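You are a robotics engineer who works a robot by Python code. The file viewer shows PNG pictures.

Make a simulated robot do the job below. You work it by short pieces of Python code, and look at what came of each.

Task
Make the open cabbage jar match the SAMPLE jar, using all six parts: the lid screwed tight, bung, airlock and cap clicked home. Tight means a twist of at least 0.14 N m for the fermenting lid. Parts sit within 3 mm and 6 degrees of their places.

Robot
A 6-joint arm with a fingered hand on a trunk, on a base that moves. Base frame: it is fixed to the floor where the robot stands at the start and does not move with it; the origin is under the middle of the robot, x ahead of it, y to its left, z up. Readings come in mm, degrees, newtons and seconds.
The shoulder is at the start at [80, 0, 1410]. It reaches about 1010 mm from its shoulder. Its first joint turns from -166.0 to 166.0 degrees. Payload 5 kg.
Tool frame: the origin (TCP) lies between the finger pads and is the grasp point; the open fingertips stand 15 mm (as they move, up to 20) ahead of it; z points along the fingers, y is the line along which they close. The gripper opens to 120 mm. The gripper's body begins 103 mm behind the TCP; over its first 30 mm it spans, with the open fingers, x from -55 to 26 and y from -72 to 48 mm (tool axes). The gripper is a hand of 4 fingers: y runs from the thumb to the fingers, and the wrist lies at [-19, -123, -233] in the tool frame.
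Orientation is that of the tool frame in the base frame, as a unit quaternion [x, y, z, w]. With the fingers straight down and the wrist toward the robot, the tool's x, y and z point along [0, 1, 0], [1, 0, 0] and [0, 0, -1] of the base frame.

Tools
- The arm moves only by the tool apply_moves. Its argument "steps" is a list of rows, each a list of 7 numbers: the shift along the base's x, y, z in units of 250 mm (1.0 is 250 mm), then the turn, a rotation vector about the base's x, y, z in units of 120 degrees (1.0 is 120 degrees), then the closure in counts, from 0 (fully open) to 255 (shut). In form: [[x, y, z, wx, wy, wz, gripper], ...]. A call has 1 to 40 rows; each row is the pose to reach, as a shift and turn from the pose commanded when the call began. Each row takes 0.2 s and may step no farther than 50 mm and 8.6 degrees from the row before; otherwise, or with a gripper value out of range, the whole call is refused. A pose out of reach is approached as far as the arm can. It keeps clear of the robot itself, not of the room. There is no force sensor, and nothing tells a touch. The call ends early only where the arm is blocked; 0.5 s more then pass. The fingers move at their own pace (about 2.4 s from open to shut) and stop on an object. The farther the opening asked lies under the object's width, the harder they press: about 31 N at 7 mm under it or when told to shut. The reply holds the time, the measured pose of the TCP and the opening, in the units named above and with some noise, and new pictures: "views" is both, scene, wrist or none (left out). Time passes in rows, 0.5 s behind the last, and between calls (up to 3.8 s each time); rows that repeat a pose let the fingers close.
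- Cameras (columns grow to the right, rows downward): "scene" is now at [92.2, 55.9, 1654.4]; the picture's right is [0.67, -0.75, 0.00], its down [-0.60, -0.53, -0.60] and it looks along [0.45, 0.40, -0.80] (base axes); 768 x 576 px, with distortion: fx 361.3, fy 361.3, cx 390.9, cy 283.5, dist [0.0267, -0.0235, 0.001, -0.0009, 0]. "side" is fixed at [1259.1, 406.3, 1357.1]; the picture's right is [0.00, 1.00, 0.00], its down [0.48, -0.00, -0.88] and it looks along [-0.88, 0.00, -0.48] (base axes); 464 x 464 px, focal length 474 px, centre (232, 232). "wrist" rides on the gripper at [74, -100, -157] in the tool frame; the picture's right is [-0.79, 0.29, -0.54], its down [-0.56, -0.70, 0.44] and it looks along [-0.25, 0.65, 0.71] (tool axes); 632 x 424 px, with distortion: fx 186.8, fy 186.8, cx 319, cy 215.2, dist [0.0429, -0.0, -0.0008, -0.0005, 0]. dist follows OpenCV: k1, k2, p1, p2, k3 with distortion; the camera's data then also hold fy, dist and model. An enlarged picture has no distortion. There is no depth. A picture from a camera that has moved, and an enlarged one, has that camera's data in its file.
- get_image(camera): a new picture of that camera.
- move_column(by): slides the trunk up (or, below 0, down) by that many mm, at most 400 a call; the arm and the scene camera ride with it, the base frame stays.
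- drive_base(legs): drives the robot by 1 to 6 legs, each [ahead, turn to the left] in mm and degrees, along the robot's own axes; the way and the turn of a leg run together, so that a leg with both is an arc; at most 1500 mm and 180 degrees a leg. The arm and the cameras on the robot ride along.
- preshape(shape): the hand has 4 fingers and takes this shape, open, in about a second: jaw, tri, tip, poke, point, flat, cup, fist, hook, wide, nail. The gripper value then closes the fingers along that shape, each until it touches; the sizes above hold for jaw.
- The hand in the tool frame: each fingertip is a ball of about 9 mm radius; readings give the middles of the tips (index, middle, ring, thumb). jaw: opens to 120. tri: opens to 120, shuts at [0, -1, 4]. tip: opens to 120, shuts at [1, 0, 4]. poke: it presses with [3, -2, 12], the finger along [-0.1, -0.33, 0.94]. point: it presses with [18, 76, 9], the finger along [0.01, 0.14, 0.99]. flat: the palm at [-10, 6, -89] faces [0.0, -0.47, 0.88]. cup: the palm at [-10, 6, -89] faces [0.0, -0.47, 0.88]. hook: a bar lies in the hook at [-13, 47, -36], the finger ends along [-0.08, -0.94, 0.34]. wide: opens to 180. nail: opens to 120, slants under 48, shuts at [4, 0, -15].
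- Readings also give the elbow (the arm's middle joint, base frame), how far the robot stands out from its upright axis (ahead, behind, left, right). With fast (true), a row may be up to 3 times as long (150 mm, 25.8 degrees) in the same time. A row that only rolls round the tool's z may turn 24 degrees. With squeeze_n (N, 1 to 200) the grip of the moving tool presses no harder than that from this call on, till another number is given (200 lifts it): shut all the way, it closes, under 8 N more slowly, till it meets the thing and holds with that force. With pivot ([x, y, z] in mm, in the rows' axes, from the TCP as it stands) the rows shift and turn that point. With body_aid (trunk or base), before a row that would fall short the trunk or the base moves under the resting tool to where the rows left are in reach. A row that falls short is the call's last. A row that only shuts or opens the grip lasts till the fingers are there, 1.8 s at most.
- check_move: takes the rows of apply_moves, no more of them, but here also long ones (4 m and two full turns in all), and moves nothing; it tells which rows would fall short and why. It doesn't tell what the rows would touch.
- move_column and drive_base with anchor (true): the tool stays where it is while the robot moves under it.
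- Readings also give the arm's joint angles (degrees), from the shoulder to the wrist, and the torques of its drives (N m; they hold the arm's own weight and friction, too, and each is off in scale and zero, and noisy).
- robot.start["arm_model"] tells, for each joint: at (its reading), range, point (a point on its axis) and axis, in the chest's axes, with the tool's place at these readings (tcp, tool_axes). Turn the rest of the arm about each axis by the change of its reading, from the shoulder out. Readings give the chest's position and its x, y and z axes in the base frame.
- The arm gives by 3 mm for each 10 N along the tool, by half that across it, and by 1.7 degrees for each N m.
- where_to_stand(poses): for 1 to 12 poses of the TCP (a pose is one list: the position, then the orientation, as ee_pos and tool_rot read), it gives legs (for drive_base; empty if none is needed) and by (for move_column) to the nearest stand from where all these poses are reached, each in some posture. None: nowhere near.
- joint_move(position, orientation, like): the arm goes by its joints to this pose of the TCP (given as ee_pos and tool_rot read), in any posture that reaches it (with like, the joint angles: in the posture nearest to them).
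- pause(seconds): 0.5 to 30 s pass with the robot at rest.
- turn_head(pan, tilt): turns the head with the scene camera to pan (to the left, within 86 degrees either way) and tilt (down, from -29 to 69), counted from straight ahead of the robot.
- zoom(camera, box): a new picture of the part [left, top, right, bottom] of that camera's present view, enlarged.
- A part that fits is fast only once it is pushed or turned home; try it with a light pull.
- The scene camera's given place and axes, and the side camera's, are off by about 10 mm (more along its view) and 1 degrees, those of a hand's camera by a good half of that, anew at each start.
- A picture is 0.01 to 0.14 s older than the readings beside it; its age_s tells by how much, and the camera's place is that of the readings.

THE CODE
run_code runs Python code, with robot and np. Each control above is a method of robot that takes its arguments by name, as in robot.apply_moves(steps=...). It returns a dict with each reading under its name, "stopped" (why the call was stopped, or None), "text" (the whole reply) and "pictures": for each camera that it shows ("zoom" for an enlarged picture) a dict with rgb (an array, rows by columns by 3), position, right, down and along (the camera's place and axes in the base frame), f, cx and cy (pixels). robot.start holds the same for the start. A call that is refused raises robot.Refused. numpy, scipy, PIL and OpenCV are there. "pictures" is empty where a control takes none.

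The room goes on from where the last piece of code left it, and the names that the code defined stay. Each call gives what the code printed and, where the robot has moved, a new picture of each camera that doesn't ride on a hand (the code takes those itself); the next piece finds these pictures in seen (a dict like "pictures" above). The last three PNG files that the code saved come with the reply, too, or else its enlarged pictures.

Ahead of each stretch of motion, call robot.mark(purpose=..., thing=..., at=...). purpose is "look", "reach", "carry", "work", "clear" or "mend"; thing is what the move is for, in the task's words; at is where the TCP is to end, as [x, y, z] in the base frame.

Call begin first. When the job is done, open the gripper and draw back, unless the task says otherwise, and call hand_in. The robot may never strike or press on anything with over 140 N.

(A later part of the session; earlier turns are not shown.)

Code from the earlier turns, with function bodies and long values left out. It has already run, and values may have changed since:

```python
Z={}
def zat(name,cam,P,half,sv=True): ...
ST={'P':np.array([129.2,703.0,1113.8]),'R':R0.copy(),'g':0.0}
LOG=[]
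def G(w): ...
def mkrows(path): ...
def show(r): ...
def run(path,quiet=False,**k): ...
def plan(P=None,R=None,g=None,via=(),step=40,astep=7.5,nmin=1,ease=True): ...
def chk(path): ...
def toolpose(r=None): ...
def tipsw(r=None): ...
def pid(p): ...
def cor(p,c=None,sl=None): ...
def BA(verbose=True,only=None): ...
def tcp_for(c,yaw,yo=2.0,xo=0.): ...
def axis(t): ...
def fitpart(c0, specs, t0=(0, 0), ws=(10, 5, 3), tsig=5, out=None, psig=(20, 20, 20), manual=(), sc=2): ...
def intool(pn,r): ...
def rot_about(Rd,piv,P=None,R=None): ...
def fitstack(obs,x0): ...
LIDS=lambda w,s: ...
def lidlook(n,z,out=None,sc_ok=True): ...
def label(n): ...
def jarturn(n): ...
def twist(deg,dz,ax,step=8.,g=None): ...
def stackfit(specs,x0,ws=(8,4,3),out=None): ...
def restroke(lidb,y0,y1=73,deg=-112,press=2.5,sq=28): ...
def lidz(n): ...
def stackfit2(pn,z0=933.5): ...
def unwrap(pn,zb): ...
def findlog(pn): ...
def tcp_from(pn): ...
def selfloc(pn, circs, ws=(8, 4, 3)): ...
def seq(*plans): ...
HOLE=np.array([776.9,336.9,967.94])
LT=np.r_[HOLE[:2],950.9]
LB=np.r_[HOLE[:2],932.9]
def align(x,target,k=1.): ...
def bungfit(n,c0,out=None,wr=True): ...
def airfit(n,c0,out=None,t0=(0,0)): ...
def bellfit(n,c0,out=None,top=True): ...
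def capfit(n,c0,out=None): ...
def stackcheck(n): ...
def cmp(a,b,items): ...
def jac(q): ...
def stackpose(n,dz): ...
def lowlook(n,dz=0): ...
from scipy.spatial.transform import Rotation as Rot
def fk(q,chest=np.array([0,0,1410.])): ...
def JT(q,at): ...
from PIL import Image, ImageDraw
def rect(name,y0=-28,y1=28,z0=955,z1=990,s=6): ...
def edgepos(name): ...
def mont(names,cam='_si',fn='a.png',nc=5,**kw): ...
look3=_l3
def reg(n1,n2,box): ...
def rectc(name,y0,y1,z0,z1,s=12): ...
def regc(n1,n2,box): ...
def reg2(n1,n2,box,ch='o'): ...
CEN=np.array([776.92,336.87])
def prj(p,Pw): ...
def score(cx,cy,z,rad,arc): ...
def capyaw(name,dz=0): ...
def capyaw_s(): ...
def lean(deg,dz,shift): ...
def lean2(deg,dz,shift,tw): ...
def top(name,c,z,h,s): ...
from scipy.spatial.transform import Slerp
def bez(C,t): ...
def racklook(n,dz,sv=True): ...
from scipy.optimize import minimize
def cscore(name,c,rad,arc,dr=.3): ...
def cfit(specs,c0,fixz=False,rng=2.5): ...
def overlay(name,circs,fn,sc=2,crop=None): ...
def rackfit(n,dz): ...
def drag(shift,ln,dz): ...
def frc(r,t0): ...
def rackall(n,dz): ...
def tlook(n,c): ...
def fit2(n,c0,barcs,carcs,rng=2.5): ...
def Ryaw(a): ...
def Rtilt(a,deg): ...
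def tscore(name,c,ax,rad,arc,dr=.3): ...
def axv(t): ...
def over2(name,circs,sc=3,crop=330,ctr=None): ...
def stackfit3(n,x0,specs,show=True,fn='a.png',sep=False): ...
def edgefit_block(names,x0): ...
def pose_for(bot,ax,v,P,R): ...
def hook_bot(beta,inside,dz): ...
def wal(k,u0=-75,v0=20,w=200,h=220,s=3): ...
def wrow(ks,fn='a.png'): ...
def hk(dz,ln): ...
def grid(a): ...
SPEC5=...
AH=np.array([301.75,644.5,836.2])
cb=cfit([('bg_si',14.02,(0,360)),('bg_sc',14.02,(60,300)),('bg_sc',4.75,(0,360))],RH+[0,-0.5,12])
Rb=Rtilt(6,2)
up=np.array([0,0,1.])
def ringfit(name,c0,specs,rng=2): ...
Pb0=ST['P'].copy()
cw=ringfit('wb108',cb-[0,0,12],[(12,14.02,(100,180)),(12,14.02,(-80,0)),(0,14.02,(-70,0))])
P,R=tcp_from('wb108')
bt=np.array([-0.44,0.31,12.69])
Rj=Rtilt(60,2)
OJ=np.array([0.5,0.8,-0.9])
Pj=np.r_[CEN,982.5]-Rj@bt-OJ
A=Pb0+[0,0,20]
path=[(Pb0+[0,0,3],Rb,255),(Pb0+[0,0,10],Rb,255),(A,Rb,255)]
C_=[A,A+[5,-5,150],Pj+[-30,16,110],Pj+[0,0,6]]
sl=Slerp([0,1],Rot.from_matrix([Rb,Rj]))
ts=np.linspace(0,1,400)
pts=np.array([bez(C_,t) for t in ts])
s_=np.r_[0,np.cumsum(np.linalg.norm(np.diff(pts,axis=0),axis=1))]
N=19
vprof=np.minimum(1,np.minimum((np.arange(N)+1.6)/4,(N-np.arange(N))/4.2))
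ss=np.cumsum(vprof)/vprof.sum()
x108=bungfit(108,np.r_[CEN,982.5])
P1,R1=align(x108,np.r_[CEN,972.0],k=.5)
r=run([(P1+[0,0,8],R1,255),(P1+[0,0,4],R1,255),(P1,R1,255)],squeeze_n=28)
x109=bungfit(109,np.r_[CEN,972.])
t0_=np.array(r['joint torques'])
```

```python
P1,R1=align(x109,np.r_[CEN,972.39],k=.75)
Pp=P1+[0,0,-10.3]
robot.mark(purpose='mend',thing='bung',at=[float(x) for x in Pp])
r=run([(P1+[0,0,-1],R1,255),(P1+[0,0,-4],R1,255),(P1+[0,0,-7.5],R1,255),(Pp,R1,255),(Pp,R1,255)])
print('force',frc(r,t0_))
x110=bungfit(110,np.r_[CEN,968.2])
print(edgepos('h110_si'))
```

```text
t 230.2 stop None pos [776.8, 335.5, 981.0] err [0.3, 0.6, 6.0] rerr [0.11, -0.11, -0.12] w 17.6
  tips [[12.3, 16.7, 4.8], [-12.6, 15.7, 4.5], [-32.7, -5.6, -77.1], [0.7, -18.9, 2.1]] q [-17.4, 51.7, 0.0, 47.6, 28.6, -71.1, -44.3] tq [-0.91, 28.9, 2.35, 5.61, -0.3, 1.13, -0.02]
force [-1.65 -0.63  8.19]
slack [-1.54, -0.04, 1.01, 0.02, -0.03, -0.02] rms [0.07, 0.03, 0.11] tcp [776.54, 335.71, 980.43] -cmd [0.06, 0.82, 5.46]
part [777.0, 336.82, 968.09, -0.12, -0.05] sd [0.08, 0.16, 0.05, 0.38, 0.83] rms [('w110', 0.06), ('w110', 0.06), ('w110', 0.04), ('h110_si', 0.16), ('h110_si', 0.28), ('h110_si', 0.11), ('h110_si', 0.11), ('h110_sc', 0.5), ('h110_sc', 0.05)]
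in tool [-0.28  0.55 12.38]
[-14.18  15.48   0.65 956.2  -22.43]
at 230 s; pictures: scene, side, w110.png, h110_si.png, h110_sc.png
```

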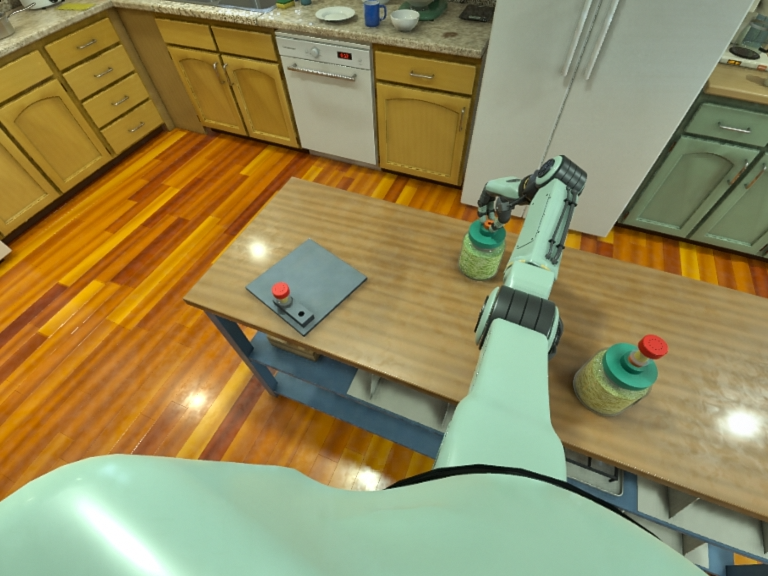

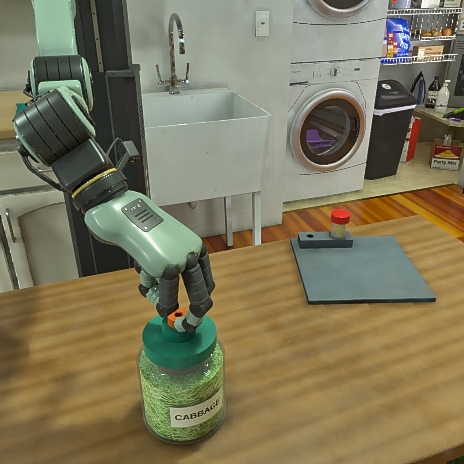

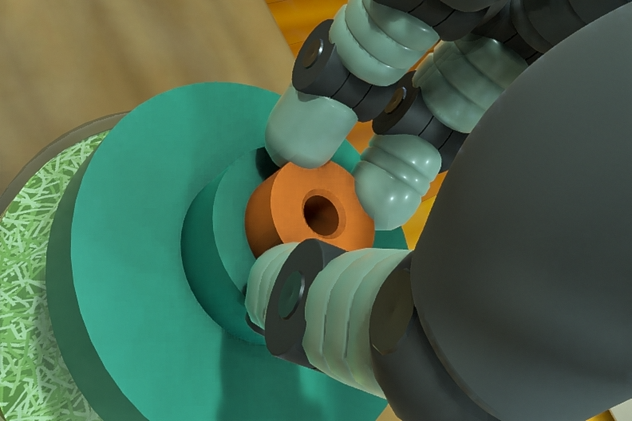

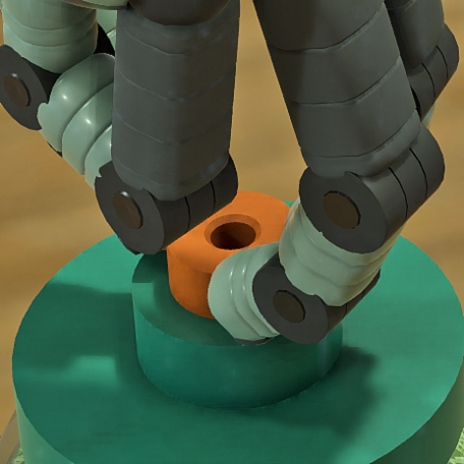

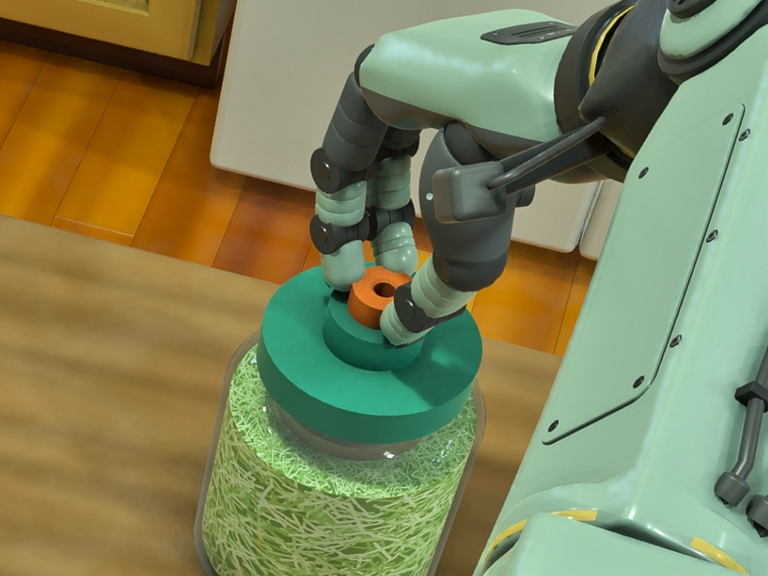

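```python
names=[k for k in Z if k.endswith('_si') and k.startswith('h')]
print(names)
for k in names:
    try: print(k,np.round(edgepos(k),2), Z[k].get('t'))
    except Exception as e: print(k,e)
```

```text
['hand_si', 'h1_si', 'h2_si', 'h3_si', 'h4_si', 'h5_si', 'h5b_si', 'h6_si', 'h7_si', 'h8_si', 'h9_si', 'h10_si', 'h11_si', 'h12_si', 'h13_si', 'h14_si', 'h15_si', 'h16_si', 'h17_si', 'h18_si', 'h19_si', 'h20_si', 'h22_si', 'h23_si', 'h26_si', 'h27_si', 'h28_si', 'h29_si', 'h30_si', 'h31_si', 'h32_si', 'h33_si', 'h34_si', 'h35_si', 'h36_si', 'h38_si', 'h39_si', 'h40_si', 'h41_si', 'h42_si', 'h43_si', 'h44_si', 'h45_si', 'h46_si', 'h47_si', 'h48_si', 'h49_si', 'h50_si', 'h51_si', 'h59_si', 'h62_si', 'h63_si', 'h64_si', 'h65_si', 'h66_si', 'h67_si', 'h68_si', 'h69_si', 'h70_si', 'h71_si', 'h72_si', 'h73_si', 'h74_si', 'h75_si', 'h76_si', 'h77_si', 'h78_si', 'h79_si', 'h80_si', 'h81_si', 'h82_si', 'h83_si', 'h84_si', 'h85_si', 'h86_si', 'h87_si', 'h88_si', 'h89_si', 'h90_si', 'h108_si', 'h109_si', 'h110_si']
hand_si [nan nan nan nan nan] None
h1_si [nan nan nan nan nan] None
h2_si [nan nan nan nan nan] None
h3_si [nan nan nan nan nan] None
h4_si [nan nan nan nan nan] None
h5_si [-14.3   14.95   0.33 956.86 -22.17] None
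h5b_si [-14.21  14.87   0.33 957.13 -22.18] None
h6_si [-12.13  13.21   0.54 954.72 -22.56] None
h7_si [-14.93  13.94  -0.5  956.53 -21.77] None
h8_si [nan nan nan nan nan] None
h9_si [nan nan nan nan nan] None
h10_si [-13.16  15.09   0.97 957.26 -22.6 ] None
h11_si [-12.49  15.59   1.55 956.13 -22.54] None
h12_si [-12.96  13.44   0.24 954.75 -22.7 ] None
h13_si [-14.82  13.4   -0.71 957.08 -21.75] None
h14_si [-13.5   13.81   0.16 956.67 -22.12] None
h15_si [-14.48  15.26   0.39 958.8  -22.52] None
h16_si [-14.69  13.44  -0.62 957.1  -22.37] None
h17_si [-13.61  15.22   0.8  956.88 -22.64] None
h18_si [-14.23  12.71  -0.76 956.96 -22.02] None
h19_si [-13.8   14.5    0.35 955.78 -21.1 ] None
h20_si [-13.89  14.38   0.25 957.04 -21.15] None
h22_si [-13.04  15.72   1.34 955.17 -21.08] None
h23_si [nan nan nan nan nan] None
h26_si [-12.6   14.58   0.99 954.87 -22.3 ] None
h27_si [-13.46  14.37   0.46 956.84 -22.1 ] None
h28_si [-14.2   12.96  -0.62 956.18 -22.46] None
h29_si [-14.26  13.33  -0.46 956.31 -22.62] None
h30_si [nan nan nan nan nan] None
h31_si [nan nan nan nan nan] None
h32_si [-14.22  14.12  -0.05 956.49 -22.5 ] None
h33_si [-14.2   14.09  -0.06 956.42 -22.47] None
h34_si [-14.2   14.06  -0.07 956.4  -22.57] None
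h35_si [-14.21  14.07  -0.07 956.43 -22.57] None
h36_si [nan nan nan nan nan] None
h38_si [nan nan nan nan nan] None
h39_si [nan nan nan nan nan] None
h40_si [-14.21  14.12  -0.04 956.49 -22.33] None
h41_si [-14.19  14.11  -0.04 956.52 -22.34] None
h42_si [nan nan nan nan nan] None
h43_si [nan nan nan nan nan] None
h44_si [-14.35  14.09  -0.13    nan    nan] None
h45_si [-14.35  14.09  -0.13    nan    nan] None
h46_si [-14.35  14.09  -0.13    nan    nan] None
h47_si [-14.23  14.06  -0.08 956.46 -22.34] None
h48_si [-14.31  14.12  -0.09    nan    nan] None
h49_si [-13.53  14.26   0.36 958.07 -22.34] None
h50_si [-13.93  14.49   0.28    nan    nan] None
h51_si [-14.5   13.96  -0.27    nan    nan] None
h59_si [nan nan nan nan nan] None
h62_si [-14.44  15.46   0.51 956.56 -22.33] None
h63_si [-14.48  14.58   0.05 956.11 -22.35] None
h64_si [-12.8   14.91   1.06 956.1  -22.35] None
h65_si [-13.35  15.04   0.85 957.69 -22.36] None
h66_si [-14.    13.23  -0.38 956.32 -22.35] None
h67_si [-13.32  15.65   1.17 958.24 -22.37] None
h68_si [-13.32  15.68   1.18 958.24 -22.37] None
h69_si [-13.72  12.38  -0.67 955.77 -22.35] None
h70_si [-12.68  15.36   1.34 956.52 -22.36] None
h71_si [-14.08  14.92   0.42 957.13 -22.35] None
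h72_si [-14.1   14.35   0.12 956.73 -22.34] None
h73_si [-14.3   13.44  -0.43 955.9  -22.35] None
h74_si [-14.43  14.23  -0.1  956.71 -22.35] None
h75_si [-13.48  15.03   0.78 955.6  -22.35] None
h76_si [-13.58  15.95   1.18 956.85 -22.36] None
h77_si [-13.81  12.77  -0.52 956.05 -22.36] None
h78_si [-14.65  14.38  -0.13 957.48 -22.37] None
h79_si [-14.65  14.44  -0.1  957.43 -22.37] None
h80_si [-14.52  14.93   0.2  957.4  -22.34] None
h81_si [-14.08  14.49   0.2  956.99 -22.35] None
h82_si [-13.95  15.03   0.54 957.1  -22.35] None
h83_si [-13.76  15.14   0.69 957.47 -22.34] None
h84_si [-13.97  13.84  -0.07 956.25 -22.34] None
h85_si [-14.34  15.95   0.81 956.36 -22.32] None
h86_si [-14.07  13.13  -0.47 956.87 -22.34] None
h87_si [-13.1   12.86  -0.12 956.55 -22.29] None
h88_si [-14.33  15.29   0.48 956.7  -22.61] None
h89_si [-14.29  14.35   0.03 957.2  -22.61] None
h90_si [-12.61  15.63   1.51 956.02 -22.34] None
h108_si [-12.22  15.42   1.6  957.34 -22.23] None
h109_si [-12.63  13.35   0.36 955.93 -22.42] None
h110_si [-14.18  15.48   0.65 956.2  -22.43] None
at 230 s; pictures: none, as the robot has not moved
```

```python
R1=ST['R']; Pq=ST['P'].copy(); Pq[2]=982.1; Pq[1]+=0.9
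robot.mark(purpose='mend',thing='bung',at=[float(x) for x in Pq])
r=run([(Pq+[0,-.6,-3.5],R1,255),(Pq+[0,-.2,-1.2],R1,255),(Pq,R1,255)])
print('force',frc(r,t0_))
x111=bungfit(111,np.r_[CEN,968.3])
print(edgepos('h111_si'))
```

```text
t 230.9 stop None pos [776.2, 334.6, 981.1] err [-0.3, -1.2, -1.0] rerr [-0.2, 0.09, -0.12] w 17.5
  tips [[12.3, 16.7, 4.8], [-12.6, 15.7, 4.5], [-32.7, -5.6, -77.1], [0.7, -18.9, 2.1]] q [-17.5, 51.6, 0.0, 48.3, 28.4, -71.6, -43.9] tq [-0.63, 35.42, 2.21, 8.01, 0.84, 1.29, 0.08]
force [-0.03 -0.01 -0.03]
slack [-0.31, -0.19, 1.49, 0.05, 0.01, -0.02] rms [0.07, 0.04, 0.11] tcp [776.23, 335.71, 981.11] -cmd [-0.25, -0.08, -0.99]
part [777.01, 336.83, 968.13, -0.24, -0.15] sd [0.09, 0.16, 0.05, 0.38, 0.81] rms [('w111', 0.07), ('w111', 0.04), ('w111', 0.04), ('h111_si', 0.17), ('h111_si', 0.23), ('h111_si', 0.12), ('h111_si', 0.11), ('h111_sc', 0.48), ('h111_sc', 0.02)]
in tool [-0.58  0.73 13.02]
[-14.18  13.07  -0.55 955.73 -22.4 ]
at 231 s; pictures: scene, side, w111.png, h111_si.png, h111_sc.png
```

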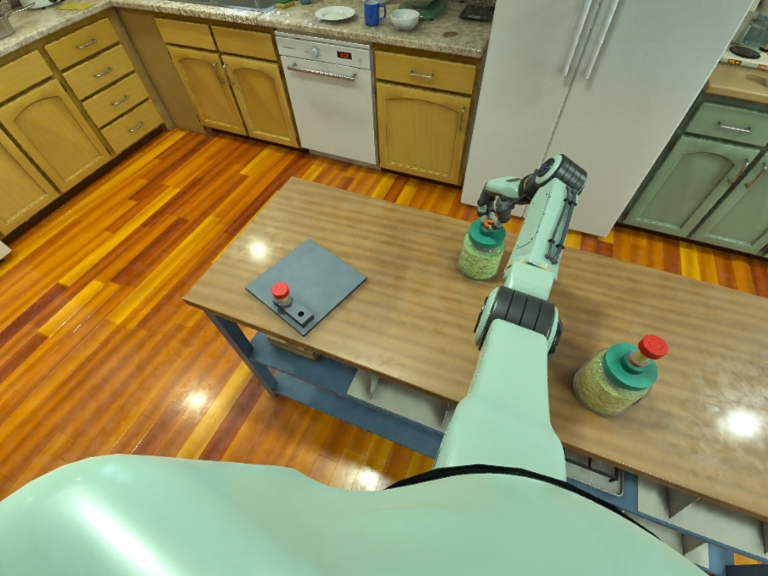

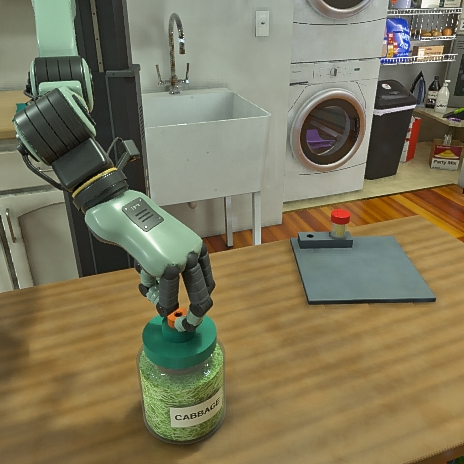

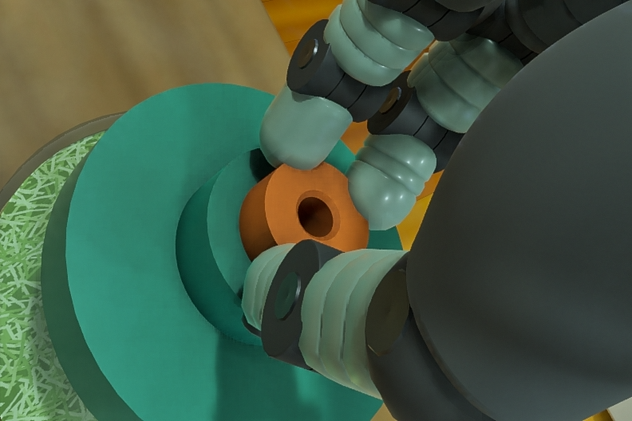

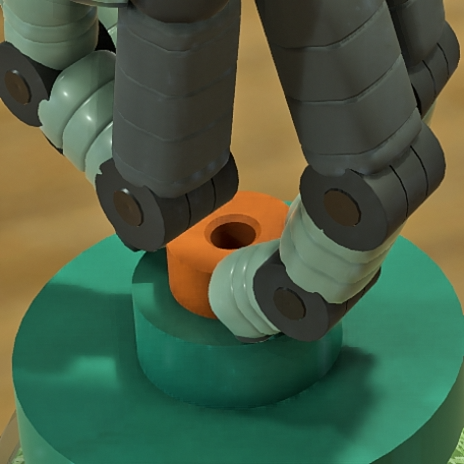

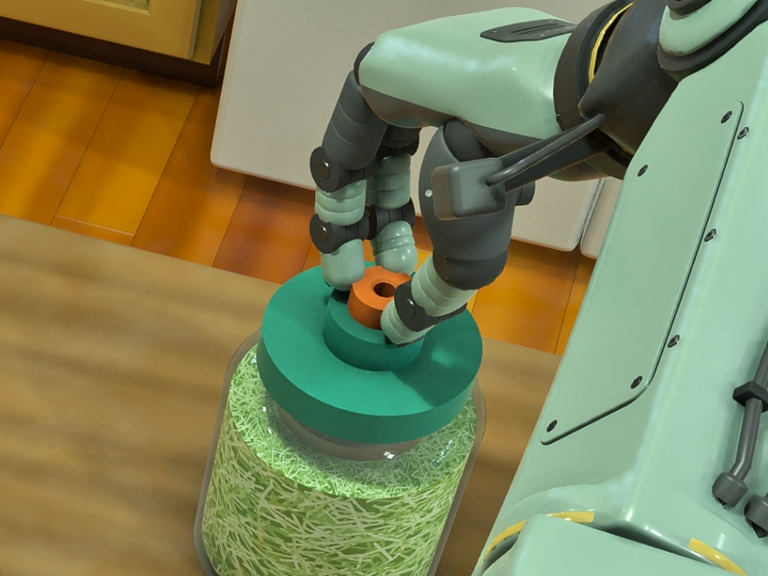

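```python
def refit(n):
    w,s_,c=f'w{n}',f'h{n}_si',f'h{n}_sc'
    sp=[(w,12,14.02,(-60,-5)),(w,0,14.02,(-60,-5)),(w,11,4.7,(110,250)),(s_,12,14.02,(130,190)),(s_,12,14.02,(-90,-15)),(s_,0,14.02,(-75,-15)),(s_,11,4.7,(110,250)),(c,12,14.02,(-130,-10)),(c,0,14.02,(-70,-10))]
    x=fitpart(np.r_[CEN,968.2],sp,ws=(8,5,3)); P,R=tcp_from(w); print(n,'tcp',P,'in tool',R.T@(x[:3]-P)); return x
for n in [28,29,110,111]: refit(n)
for i in range(26,31): print(i,LOG[i][0],LOG[i][2]['joint torques'],frc(LOG[i][2],np.array(LOG[27][2]['joint torques'])))
mont(['h28','h29','h110','h111'],fn='a.png',nc=4,y0=-24,y1=20,z0=950,z1=990,s=10)
```

```text
part [776.98, 336.76, 968.11, -0.02, 0.18] sd [0.09, 0.16, 0.05, 0.39, 0.78] rms [('w28', 0.01), ('w28', 0.03), ('w28', 0.05), ('h28_si', 0.17), ('h28_si', 0.23), ('h28_si', 0.08), ('h28_si', 0.11), ('h28_sc', 0.53), ('h28_sc', 0.09)]
28 tcp [776.28 336.66 979.72] in tool [-0.81 -0.19 11.61]
part [777.0, 336.83, 968.16, -0.15, -0.12] sd [0.09, 0.16, 0.05, 0.39, 0.8] rms [('w29', 0.02), ('w29', 0.03), ('w29', 0.05), ('h29_si', 0.25), ('h29_si', 0.3), ('h29_si', 0.06), ('h29_si', 0.1), ('h29_sc', 0.51), ('h29_sc', 0.08)]
29 tcp [776.09 336.68 980.76] in tool [-1.   -0.03 12.59]
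part [777.0, 336.82, 968.09, -0.12, -0.05] sd [0.08, 0.16, 0.05, 0.38, 0.83] rms [('w110', 0.06), ('w110', 0.06), ('w110', 0.04), ('h110_si', 0.16), ('h110_si', 0.28), ('h110_si', 0.11), ('h110_si', 0.11), ('h110_sc', 0.5), ('h110_sc', 0.05)]
110 tcp [776.54 335.71 980.43] in tool [-0.28  0.55 12.38]
part [777.01, 336.84, 968.13, -0.22, -0.2] sd [0.09, 0.16, 0.05, 0.39, 0.81] rms [('w111', 0.07), ('w111', 0.04), ('w111', 0.04), ('h111_si', 0.18), ('h111_si', 0.23), ('h111_si', 0.12), ('h111_si', 0.11), ('h111_sc', 0.48), ('h111_sc', 0.02)]
111 tcp [776.23 335.71 981.11] in tool [-0.57  0.74 13.02]
26 [776.22 336.5  992.48] [-1.25, 35.56, 2.16, 8.45, 0.8, 1.39, 0.12] [-0.25  0.01 -0.04]
27 [776.07 336.42 985.98] [-1.2, 35.17, 2.45, 8.38, 0.8, 1.35, 0.19] [-0. -0. -0.]
28 [776.07 336.42 975.17] [0.03, 30.2, 2.08, 5.49, -0.37, 1.16, -0.07] [-1.86  0.89  7.57]
29 [776.07 336.42 982.77] [-1.38, 37.42, 2.37, 9.1, 1.01, 1.7, 0.14] [-0.82 -0.44 -1.53]
30 [ 776.07  336.42 1010.87] [-1.03, 35.09, 2.08, 8.07, 0.9, 1.41, 0.12] [-0.39 -0.22  0.53]
at 231 s; pictures: a.png
```

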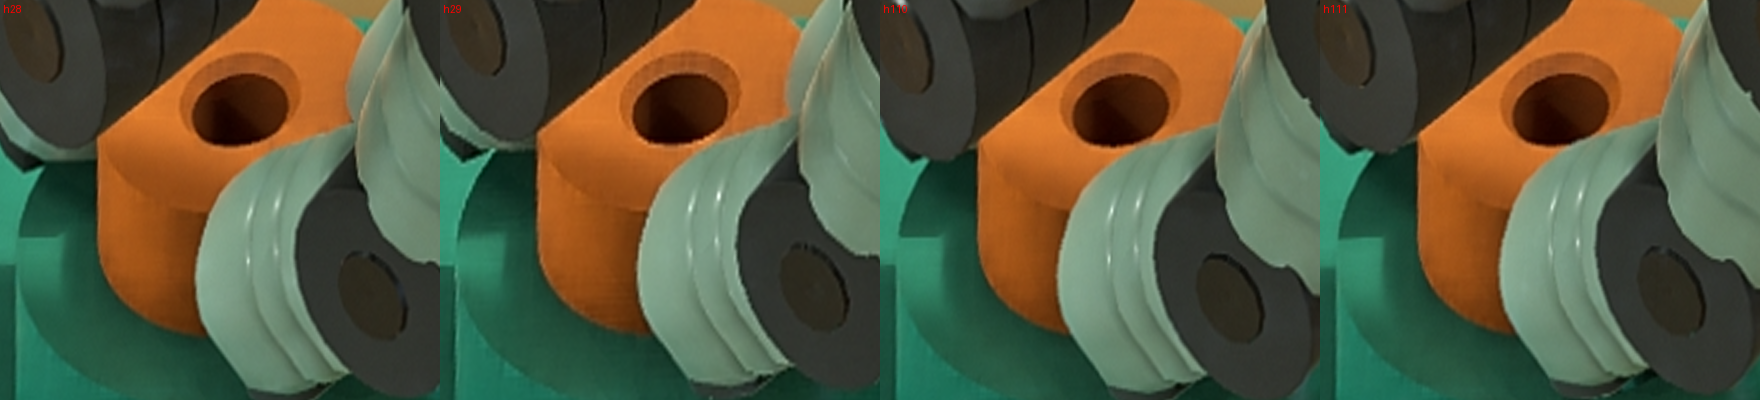

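```python
Pq=ST['P']+[0,0,1.1]
r=run([(Pq,R1,255)])
print('force',frc(r,t0_))
x112=bungfit(112,np.r_[CEN,968.3])
print(edgepos('h112_si'))
```

```text
t 231.2 stop None pos [776.2, 334.6, 981.3] err [-0.3, -1.2, -1.9] rerr [-0.2, 0.09, -0.12] w 17.3
  tips [[12.3, 16.7, 4.8], [-12.6, 15.7, 4.5], [-32.7, -5.6, -77.1], [0.7, -18.9, 2.1]] q [-17.5, 51.6, 0.0, 48.3, 28.4, -71.7, -43.8] tq [-1.66, 36.87, 2.29, 8.92, 0.88, 1.26, 0.15]
force [ 0.55 -0.24 -1.73]
slack [-0.25, -0.19, 1.54, 0.04, 0.01, -0.03] rms [0.06, 0.03, 0.11] tcp [776.17, 335.7, 981.28] -cmd [-0.31, -0.08, -1.92]
part [777.01, 336.81, 968.15, -0.25, -0.06] sd [0.09, 0.16, 0.05, 0.39, 0.81] rms [('w112', 0.07), ('w112', 0.04), ('w112', 0.04), ('h112_si', 0.18), ('h112_si', 0.24), ('h112_si', 0.13), ('h112_si', 0.11), ('h112_sc', 0.47), ('h112_sc', 0.01)]
in tool [-0.65  0.76 13.17]
[-14.18  13.45  -0.36 955.76 -22.41]
at 231 s; pictures: scene, side, w112.png, h112_si.png, h112_sc.png
```

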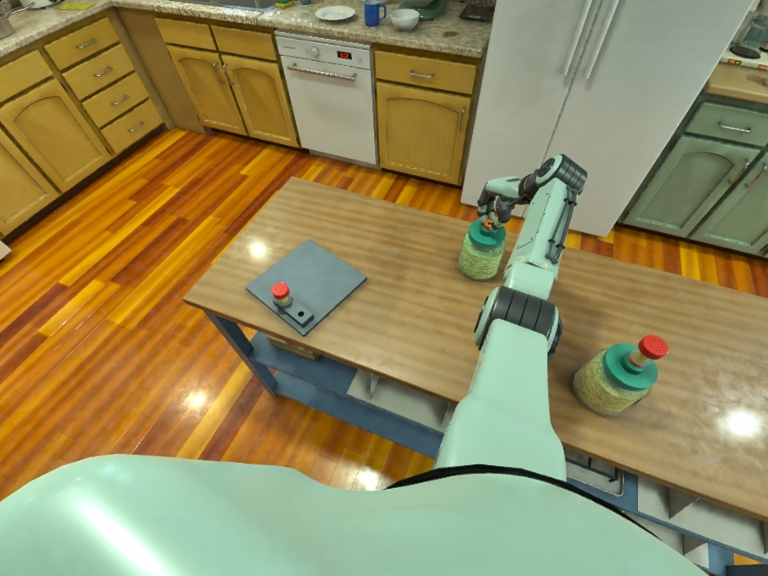

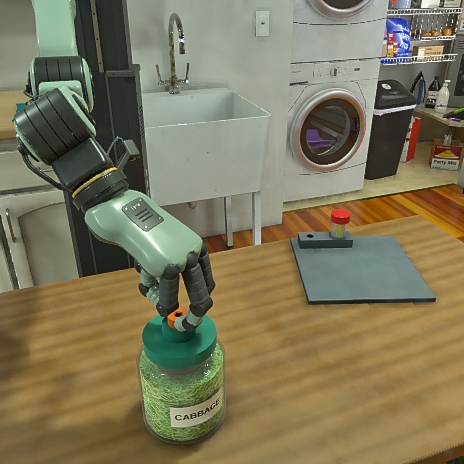

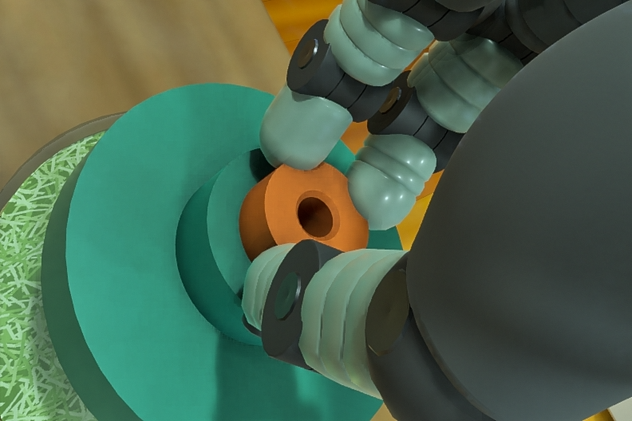

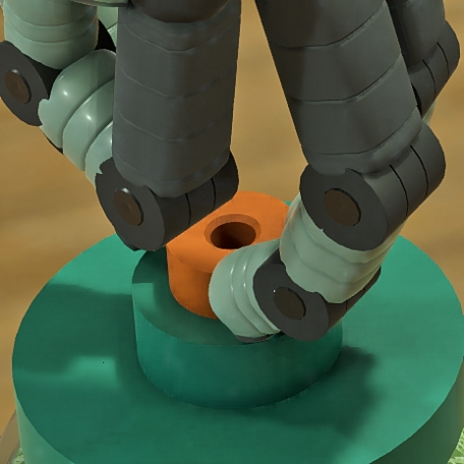

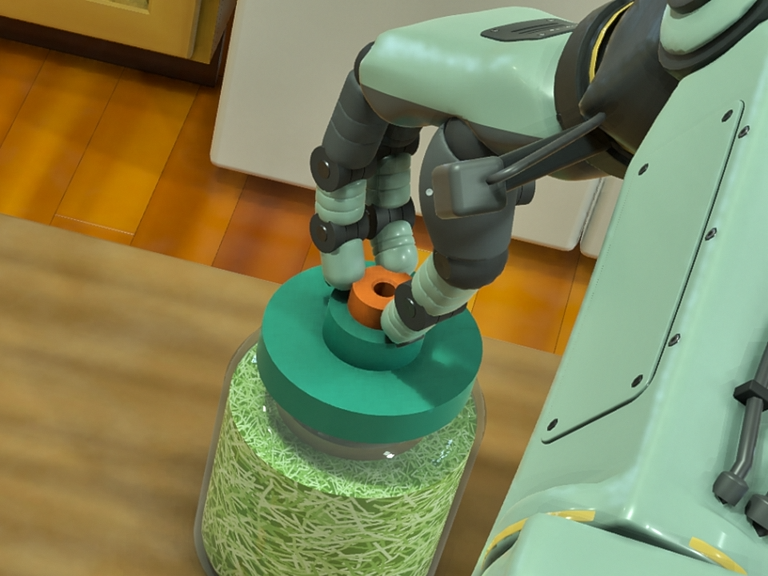

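```python
for i in range(31,40):
    P,R,r=LOG[i]; print(i,r['t'],np.round(P,1),r['ee_pos'],round(np.degrees(np.arctan2(R[1,1],R[0,1])),1),np.round(R[:,2],3),r['grip_width'],np.round(frc(r,np.array(LOG[34][2]['joint torques'])),1))
zat('al_si','side',AH+[0,0,28],30,False); zat('al_sc','scene',AH+[0,0,28],36,False)
def f(v,dr):
    ax=axv(v[3:5]); s_=0
    for nm,h,rad,arc in [('al_si',0,17.6,(-75,75)),('al_si',38.9,21.4,(-75,75)),('al_sc',0,17.6,(-70,70)),('al_sc',38.9,21.4,(-70,70)),('al_sc',56.0,21.4,(110,250)),('al_si',56.0,21.4,(110,250))]:
        s_+=tscore(nm,v[:3]+ax*h,ax,rad,arc,dr)
    return -s_
best=None; rs=np.random.RandomState(0)
for k in range(8):
    v=np.r_[AH,0,0]+(k>0)*rs.randn(5)*.5
    for dr,st in [(1.0,1.0),(.5,.4),(.3,.2)]:
        s=minimize(f,v,args=(dr,),method='Nelder-Mead',options=dict(initial_simplex=v+np.vstack([np.zeros(5),st*np.eye(5)]),xatol=.02,fatol=.02)); v=s.x
    if best is None or s.fun<best[0]: best=(s.fun,v)
va=best[1]; print(va); ax=axv(va[3:5])
cs=[(va[:3]+ax*h,ax,rad) for h,rad in [(0,17.6),(38.9,21.4),(56,21.4)]]
Image.fromarray(np.hstack([over2('al_si',cs,sc=2,crop=380,ctr=va[:3]+ax*28),over2('al_sc',cs,sc=2,crop=380,ctr=va[:3]+ax*28)])).save('a.png')
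```

```text
31 90.5 [305.4 645.8 909.7] [307.3, 646.2, 910.8] 4.0 [ 0. -0. -1.] 55.0 [-3.8  3.5 -1.8]
32 92.8 [305.4 645.8 864.7] [305.3, 645.7, 864.0] 4.0 [ 0. -0. -1.] 29.8 [-4.4  2.9 -1.3]
33 97.3 [ 776.8  337.6 1034. ] [778.1, 338.5, 1032.3] 60.0 [-0.  0. -1.] 26.9 [ 0.4  0.2 -0.8]
34 98.1 [ 776.   336.4 1026.6] [776.5, 337.2, 1025.2] 60.0 [ 0.    0.02 -1.  ] 26.9 [-0. -0. -0.]
35 99.9 [ 776.5  336.4 1002.5] [777.5, 337.0, 1008.3] 60.0 [ 0.    0.02 -1.  ] 25.1 [-1.5 -0.8  8.2]
36 100.5 [ 776.5  336.4 1010.8] [775.8, 336.8, 1007.6] 60.0 [ 0.    0.02 -1.  ] 24.9 [ 0.8  1.  -3.3]
37 103.0 [ 776.5  336.4 1057.2] [778.6, 335.1, 1057.9] 60.0 [ 0.    0.02 -1.  ] 50.6 [-0.2 -0.3  0.4]
38 106.8 [293.7 699.4 885. ] [293.6, 698.4, 883.3] 10.0 [-0. -0. -1.] 38.9 [-3.3  3.1 -3.5]
39 108.0 [293.7 699.4 860. ] [294.4, 699.1, 859.5] 10.0 [-0. -0. -1.] 28.9 [-3.1  3.3 -3.8]
[301.67 644.16 836.55   0.16   0.21]
at 231 s; pictures: a.png
```

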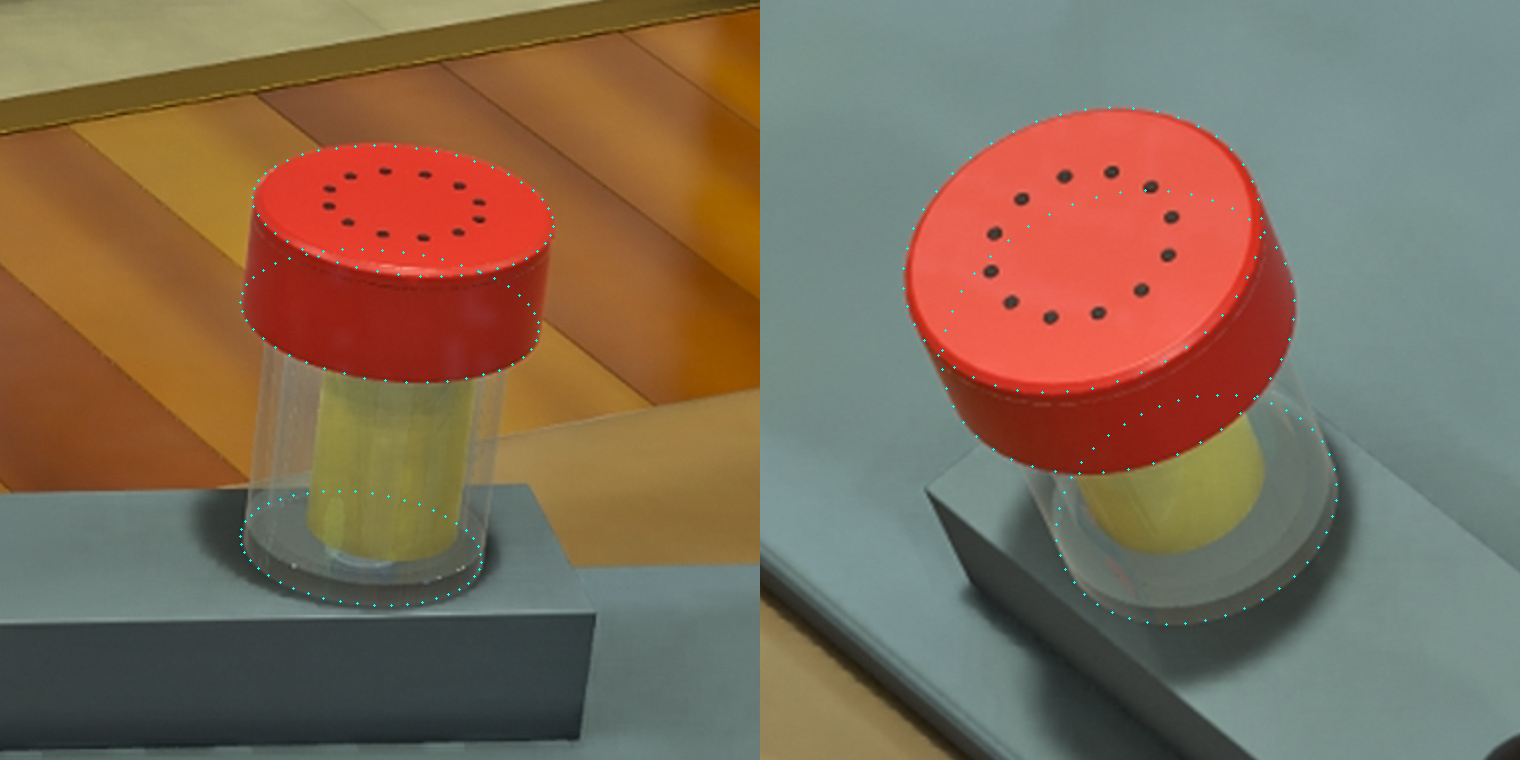

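```python
P0=ST['P'].copy(); R1=ST['R']
Ra=Rtilt(30,2)
Pa=np.r_[va[:2],836.4+15.6]-Ra@np.array([-0.3,0.2,0])-np.array([0.3,0.3,-1.2]); print(Pa)
robot.mark(purpose='mend',thing='airlock',at=[float(x) for x in Pa])
P0n=P0+[0,-.3,-1.2]
path=[(P0n,R1,G(24)),(P0n,R1,G(34)),(P0n+[0,0,3],R1,G(42)),(P0n+[0,0,16],R1,G(48))]
A=P0n+[0,0,16]; B=Pa+[0,0,58]
C_=[A,A+[-25,14,75],B+[25,-14,110],B]
sl=Slerp([0,1],Rot.from_matrix([R1,Ra]))
ts=np.linspace(0,1,400); pts=np.array([bez(C_,t) for t in ts]); s_=np.r_[0,np.cumsum(np.linalg.norm(np.diff(pts,axis=0),axis=1))]
N=16; vprof=np.minimum(1,np.minimum((np.arange(N)+2.2)/4,(N+1-np.arange(N))/4.2)); ss=np.cumsum(vprof)/vprof.sum()
for u in ss:
    t=np.interp(u*s_[-1],s_,ts); w=np.clip((u-.05)/.8,0,1)
    path.append((bez(C_,t),sl(w).as_matrix(),G(56)))
path+=[(Pa+[0,0,40],Ra,G(56)),(Pa+[0,0,24],Ra,G(56)),(Pa+[0,0,11],Ra,G(52)),(Pa+[0,0,3],Ra,G(47)),(Pa,Ra,G(43))]
print(np.round(np.linalg.norm(np.diff([p_[0] for p_ in path],axis=0),axis=1),1)); print(np.round([p_[0] for p_ in path[14:21]],0))
r=run(path)
tlook(113,AH+[0,0,10])
v113=stackfit3(113,np.r_[va[:3]-[0,0,12.38],0,0],SPEC5,fn='b.png')
P,R=tcp_from('w113'); print(P,P-ST['P'],'ledge in tool',R.T@(v113[:3]+v113[5:8]+[0,0,12.38]-P))
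zat('h113_si','side',np.r_[CEN,975],38,False); zat('h113_sc','scene',np.r_[CEN,975],40,False); print(edgepos('h113_si'))
Image.fromarray(Z['h113_si']['rgb']).save('a.png')
```

```text
[301.04 644.02 853.19]
[ 0.   3.  13.  22.6 33.5 42.  42.  42.  42.  42.  42.  42.  42.  42.  42.  42.  39.9 29.9 19.9 18.  16.  13.   8.   3. ]
[[423. 566. 997.]
 [389. 588. 985.]
 [356. 609. 969.]
 [327. 628. 949.]
 [309. 639. 929.]
 [301. 644. 911.]
 [301. 644. 893.]]
t 237.5 stop None pos [300.8, 643.5, 852.8] err [-0.2, -0.5, -0.4] rerr [-0.13, 0.04, -0.1] w 40.3
  tips [[11.1, 26.1, 3.8], [-11.2, 27.3, 3.3], [-32.8, -7.9, -68.7], [0.6, -21.5, 2.1]] q [-78.2, 29.2, 0.0, 68.5, -29.6, -72.1, 51.1] tq [-1.14, 28.94, 2.3, 8.35, -1.44, 1.43, 0.18]
stack [303.71 645.59 824.46   0.17   0.14  -0.27   0.14   0.48  -0.44] -238.4
[301.26 644.23 852.46] [ 0.22  0.21 -0.73] ledge in tool [ 0.26  2.13 15.23]
[-14.16  14.14  -0.01 956.41 -22.13]
at 238 s; pictures: scene, side, c.png, b.png, a.png
```

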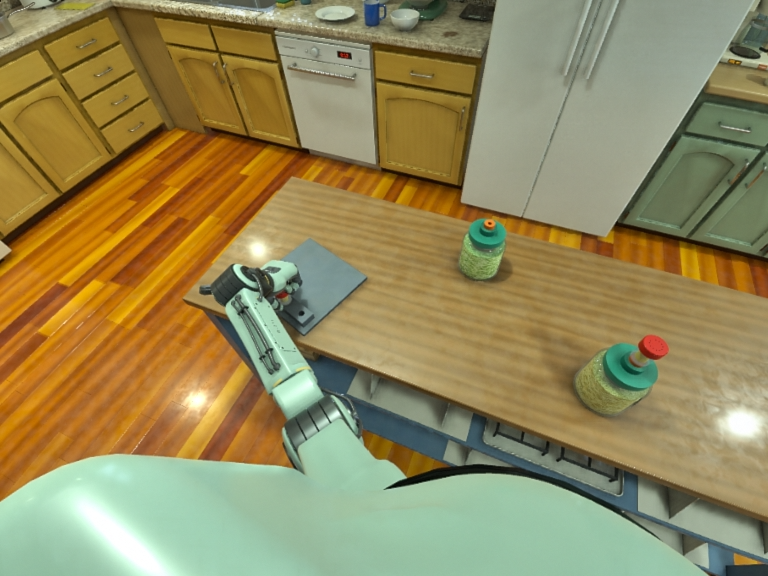

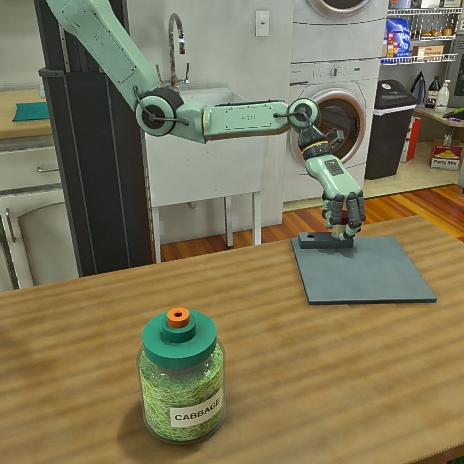

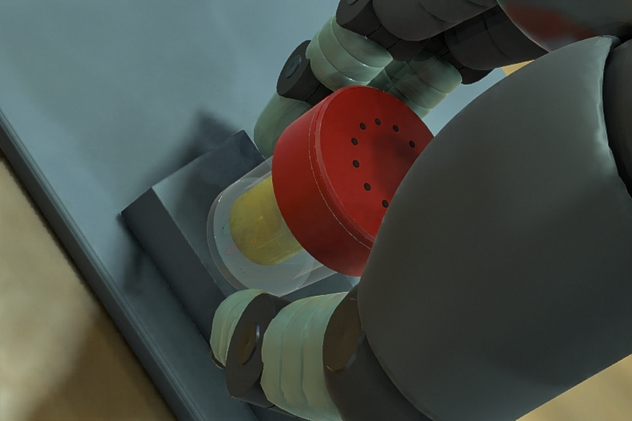

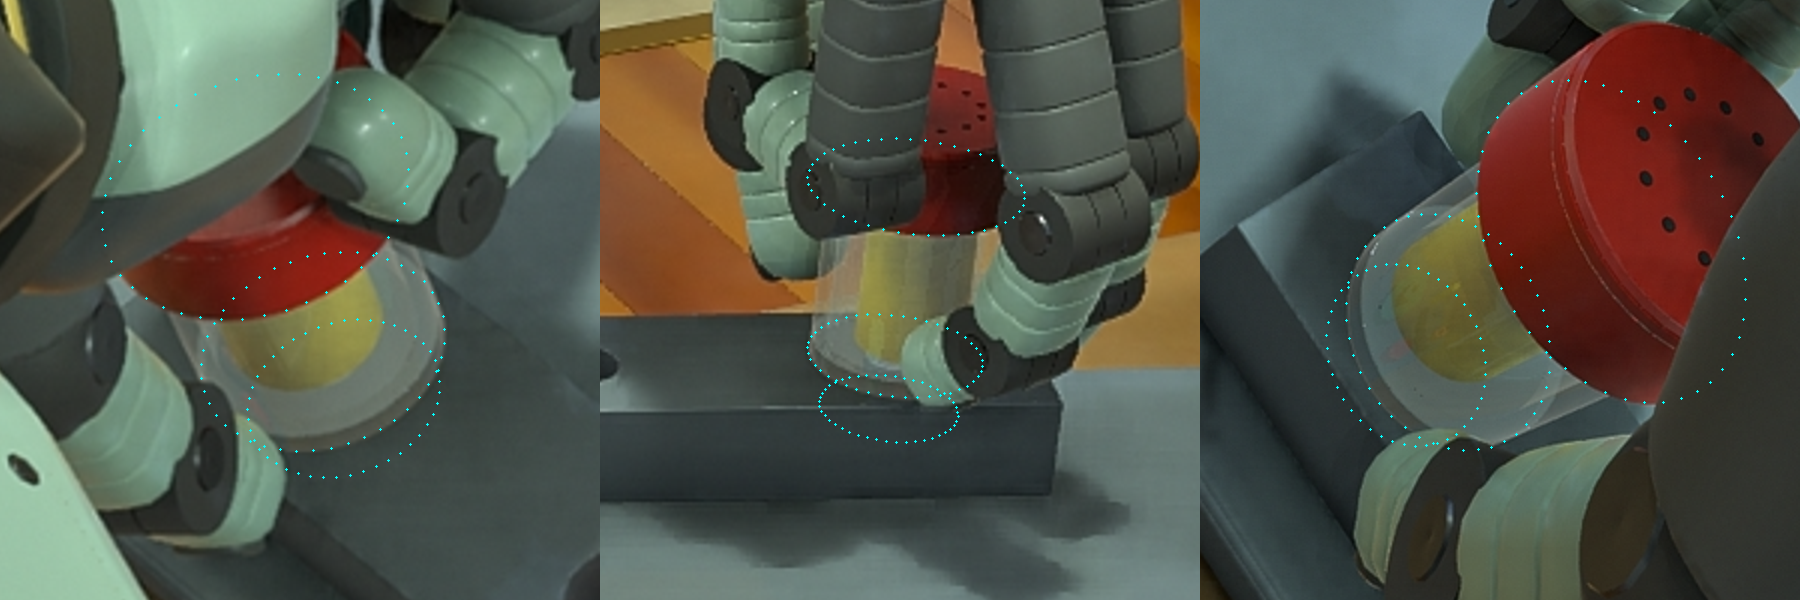

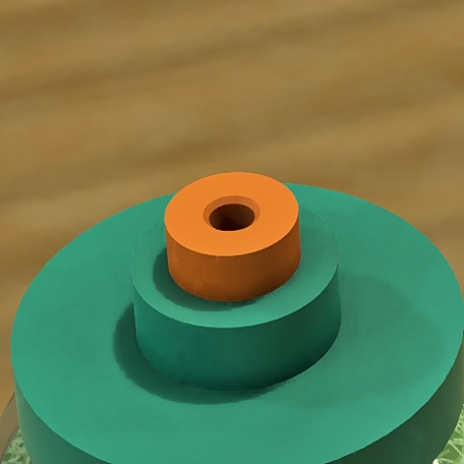

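```python
Pa2=ST['P']+[1.3,1.3,0]
at_=np.array([-0.2,0.2,15.3])   # ledge in tool
Rj=Rtilt(60,2); OJ=np.array([0.5,1.2,-0.5])
Pj=np.r_[776.96,336.85,1004.0]-Rj@at_-OJ; print(Pj)
robot.mark(purpose='mend',thing='airlock',at=[float(x) for x in Pj])
A=Pa2+[0,0,28]
path=[(Pa2,Ra,G(39)),(Pa2,Ra,255),(Pa2+[0,0,3],Ra,255),(Pa2+[0,0,11],Ra,255),(Pa2+[0,0,20],Ra,255),(A,Ra,255)]
C_=[A,A+[5,-5,150],Pj+[-30,16,100],Pj+[0,0,6]]
sl=Slerp([0,1],Rot.from_matrix([Ra,Rj]))
ts=np.linspace(0,1,400); pts=np.array([bez(C_,t) for t in ts]); s_=np.r_[0,np.cumsum(np.linalg.norm(np.diff(pts,axis=0),axis=1))]
N=20; vprof=np.minimum(1,np.minimum((np.arange(N)+1.6)/4,(N-np.arange(N))/4.2)); ss=np.cumsum(vprof)/vprof.sum()
for u in ss:
    t=np.interp(u*s_[-1],s_,ts); w=np.clip((u-.1)/.8,0,1)
    path.append((bez(C_,t),sl(w).as_matrix(),255))
path.append((Pj,Rj,255))
print(np.round(np.linalg.norm(np.diff([p_[0] for p_ in path],axis=0),axis=1),1)); print(np.round([p_[0] for p_ in path[-7:]],0))
r=run(path,squeeze_n=14)
look3(114,np.r_[CEN,1005],85,45)
```

```text
[ 775.92  335.11 1019.78]
[ 0.   3.   8.   9.   8.  14.8 24.  33.2 37.  37.  37.  37.  37.  37.  37.  37.  37.  37.  37.  37.  37.  35.2 26.4 17.5  8.8  6. ]
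[[ 680.  396. 1064.]
 [ 711.  376. 1062.]
 [ 741.  357. 1055.]
 [ 761.  344. 1045.]
 [ 772.  337. 1034.]
 [ 776.  335. 1026.]
 [ 776.  335. 1020.]]
t 244.4 stop None pos [775.4, 334.6, 1019.7] err [-0.5, -0.5, -0.1] rerr [0.14, 0.03, -0.27] w 27.1
  tips [[10.2, 22.3, 4.7], [-10.8, 22.3, 4.5], [-33.0, -4.9, -77.3], [1.1, -22.5, 2.9]] q [-18.1, 51.7, 0.0, 55.0, 25.5, -76.8, -40.7] tq [-1.43, 35.48, 2.31, 7.89, 0.72, 1.55, 0.08]
at 244 s; pictures: scene, side, w114.png, h114_si.png, h114_sc.png
```

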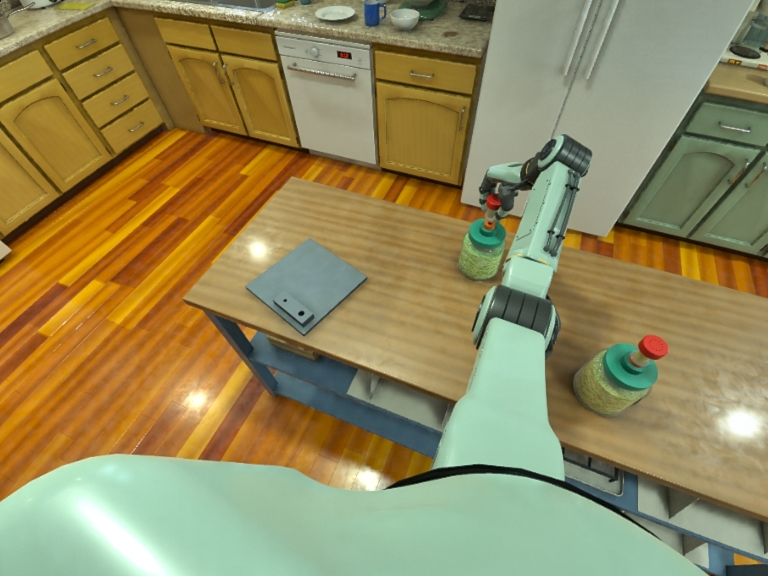

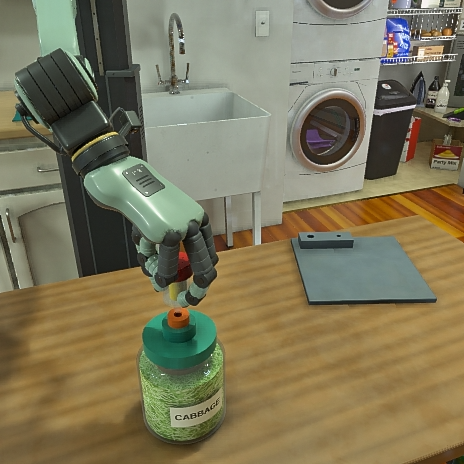

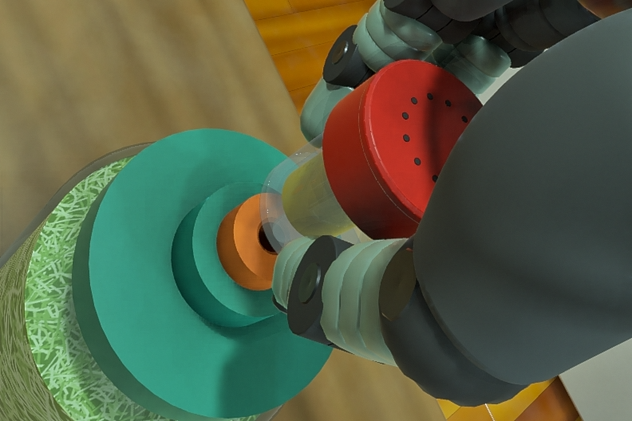

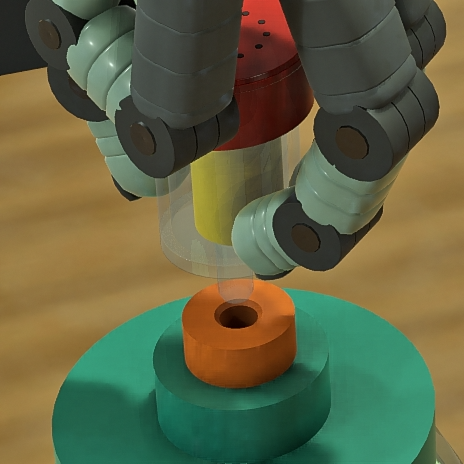

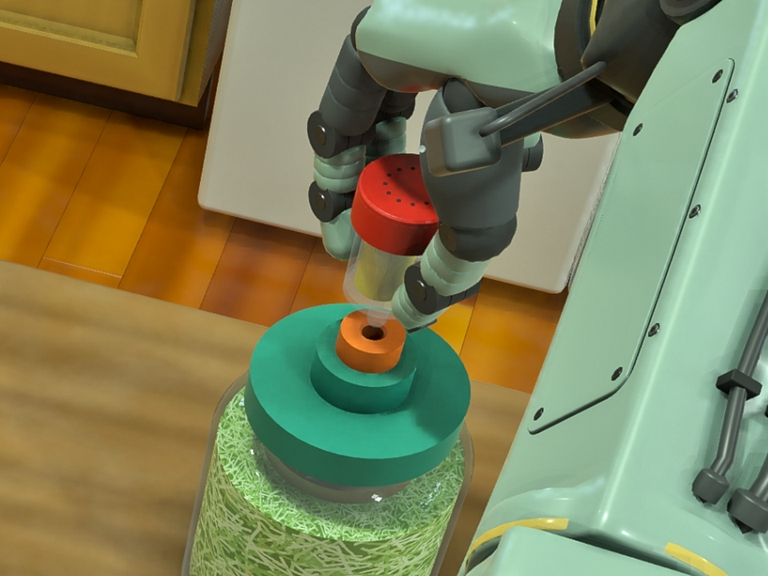

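```python
def airpose(n,led,look=False,show_=True):
    if look: look3(n,np.r_[CEN,led+2],85,45)
    w,a,b=f'w{n}',f'h{n}_si',f'h{n}_sc'
    P,R=selfloc(w,[(HOLE,22,(-90,20)),(LT,48.5,(-110,20)),(LB,48.5,(-50,10))])
    sp=[(a,0,17.6,(-80,5)),(b,0,17.6,(-80,10)),(w,0,17.6,(-65,0)),(b,38.92,21.4,(-80,20)),(w,38.92,21.4,(-65,10)),(a,38.92,21.4,(5,60)),(w,56.4,21.4,(-150,-100)),(b,56.4,21.4,(-160,-95))]
    x=fitpart(np.r_[CEN,led],sp,ws=(8,5,3)); ax=axv(x[3:5])
    print('tip',x[:3]-18.6*ax,'in tool',R.T@(x[:3]-P))
    if show_:
        cs=[(x[:3],ax,17.6),(x[:3]-18.6*ax,ax,4.3),(x[:3]+38.92*ax,ax,21.4),(np.r_[776.96,336.85,980.2],up,14.02)]
        Image.fromarray(np.hstack([over2(a,cs,sc=3,crop=330,ctr=x[:3]+3*ax),over2(b,cs,sc=4,crop=330,ctr=x[:3]+3*ax),over2(w,cs,sc=3,crop=330,ctr=x[:3]+13*ax)])).save('a.png')
    return x
x114=airpose(114,1004)
cmp('h114_si','h114_sc',[('boss',np.r_[CEN,967.9],22,(-70,10)),('bungtop',np.r_[CEN,980.2],14.02,(-80,60)),('air',x114[:3],17.6,(-75,5))])
```

```text
slack [-0.0, 0.16, 0.1, -0.02, -0.0, -0.0] rms [0.08, 0.13, 0.08] tcp [775.71, 335.7, 1019.83] -cmd [-0.21, 0.58, 0.05]
part [776.54, 336.75, 1004.04, -0.58, 0.04] sd [0.12, 0.18, 0.06, 0.14, 0.23] rms [('h114_si', 0.21), ('h114_sc', 0.25), ('w114', 0.16), ('h114_sc', 0.08), ('w114', 0.02), ('h114_si', 0.03), ('w114', 0.14), ('h114_sc', 0.13)]
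tip [776.73 336.74 985.44] in tool [-0.2   0.76 15.84]
h114_si [('boss', [777.01, 336.98, 968.01]), ('bungtop', [777.0, 337.01, 980.23]), ('air', [776.35, 336.86, 1004.19])]
at 244 s; pictures: a.png
```

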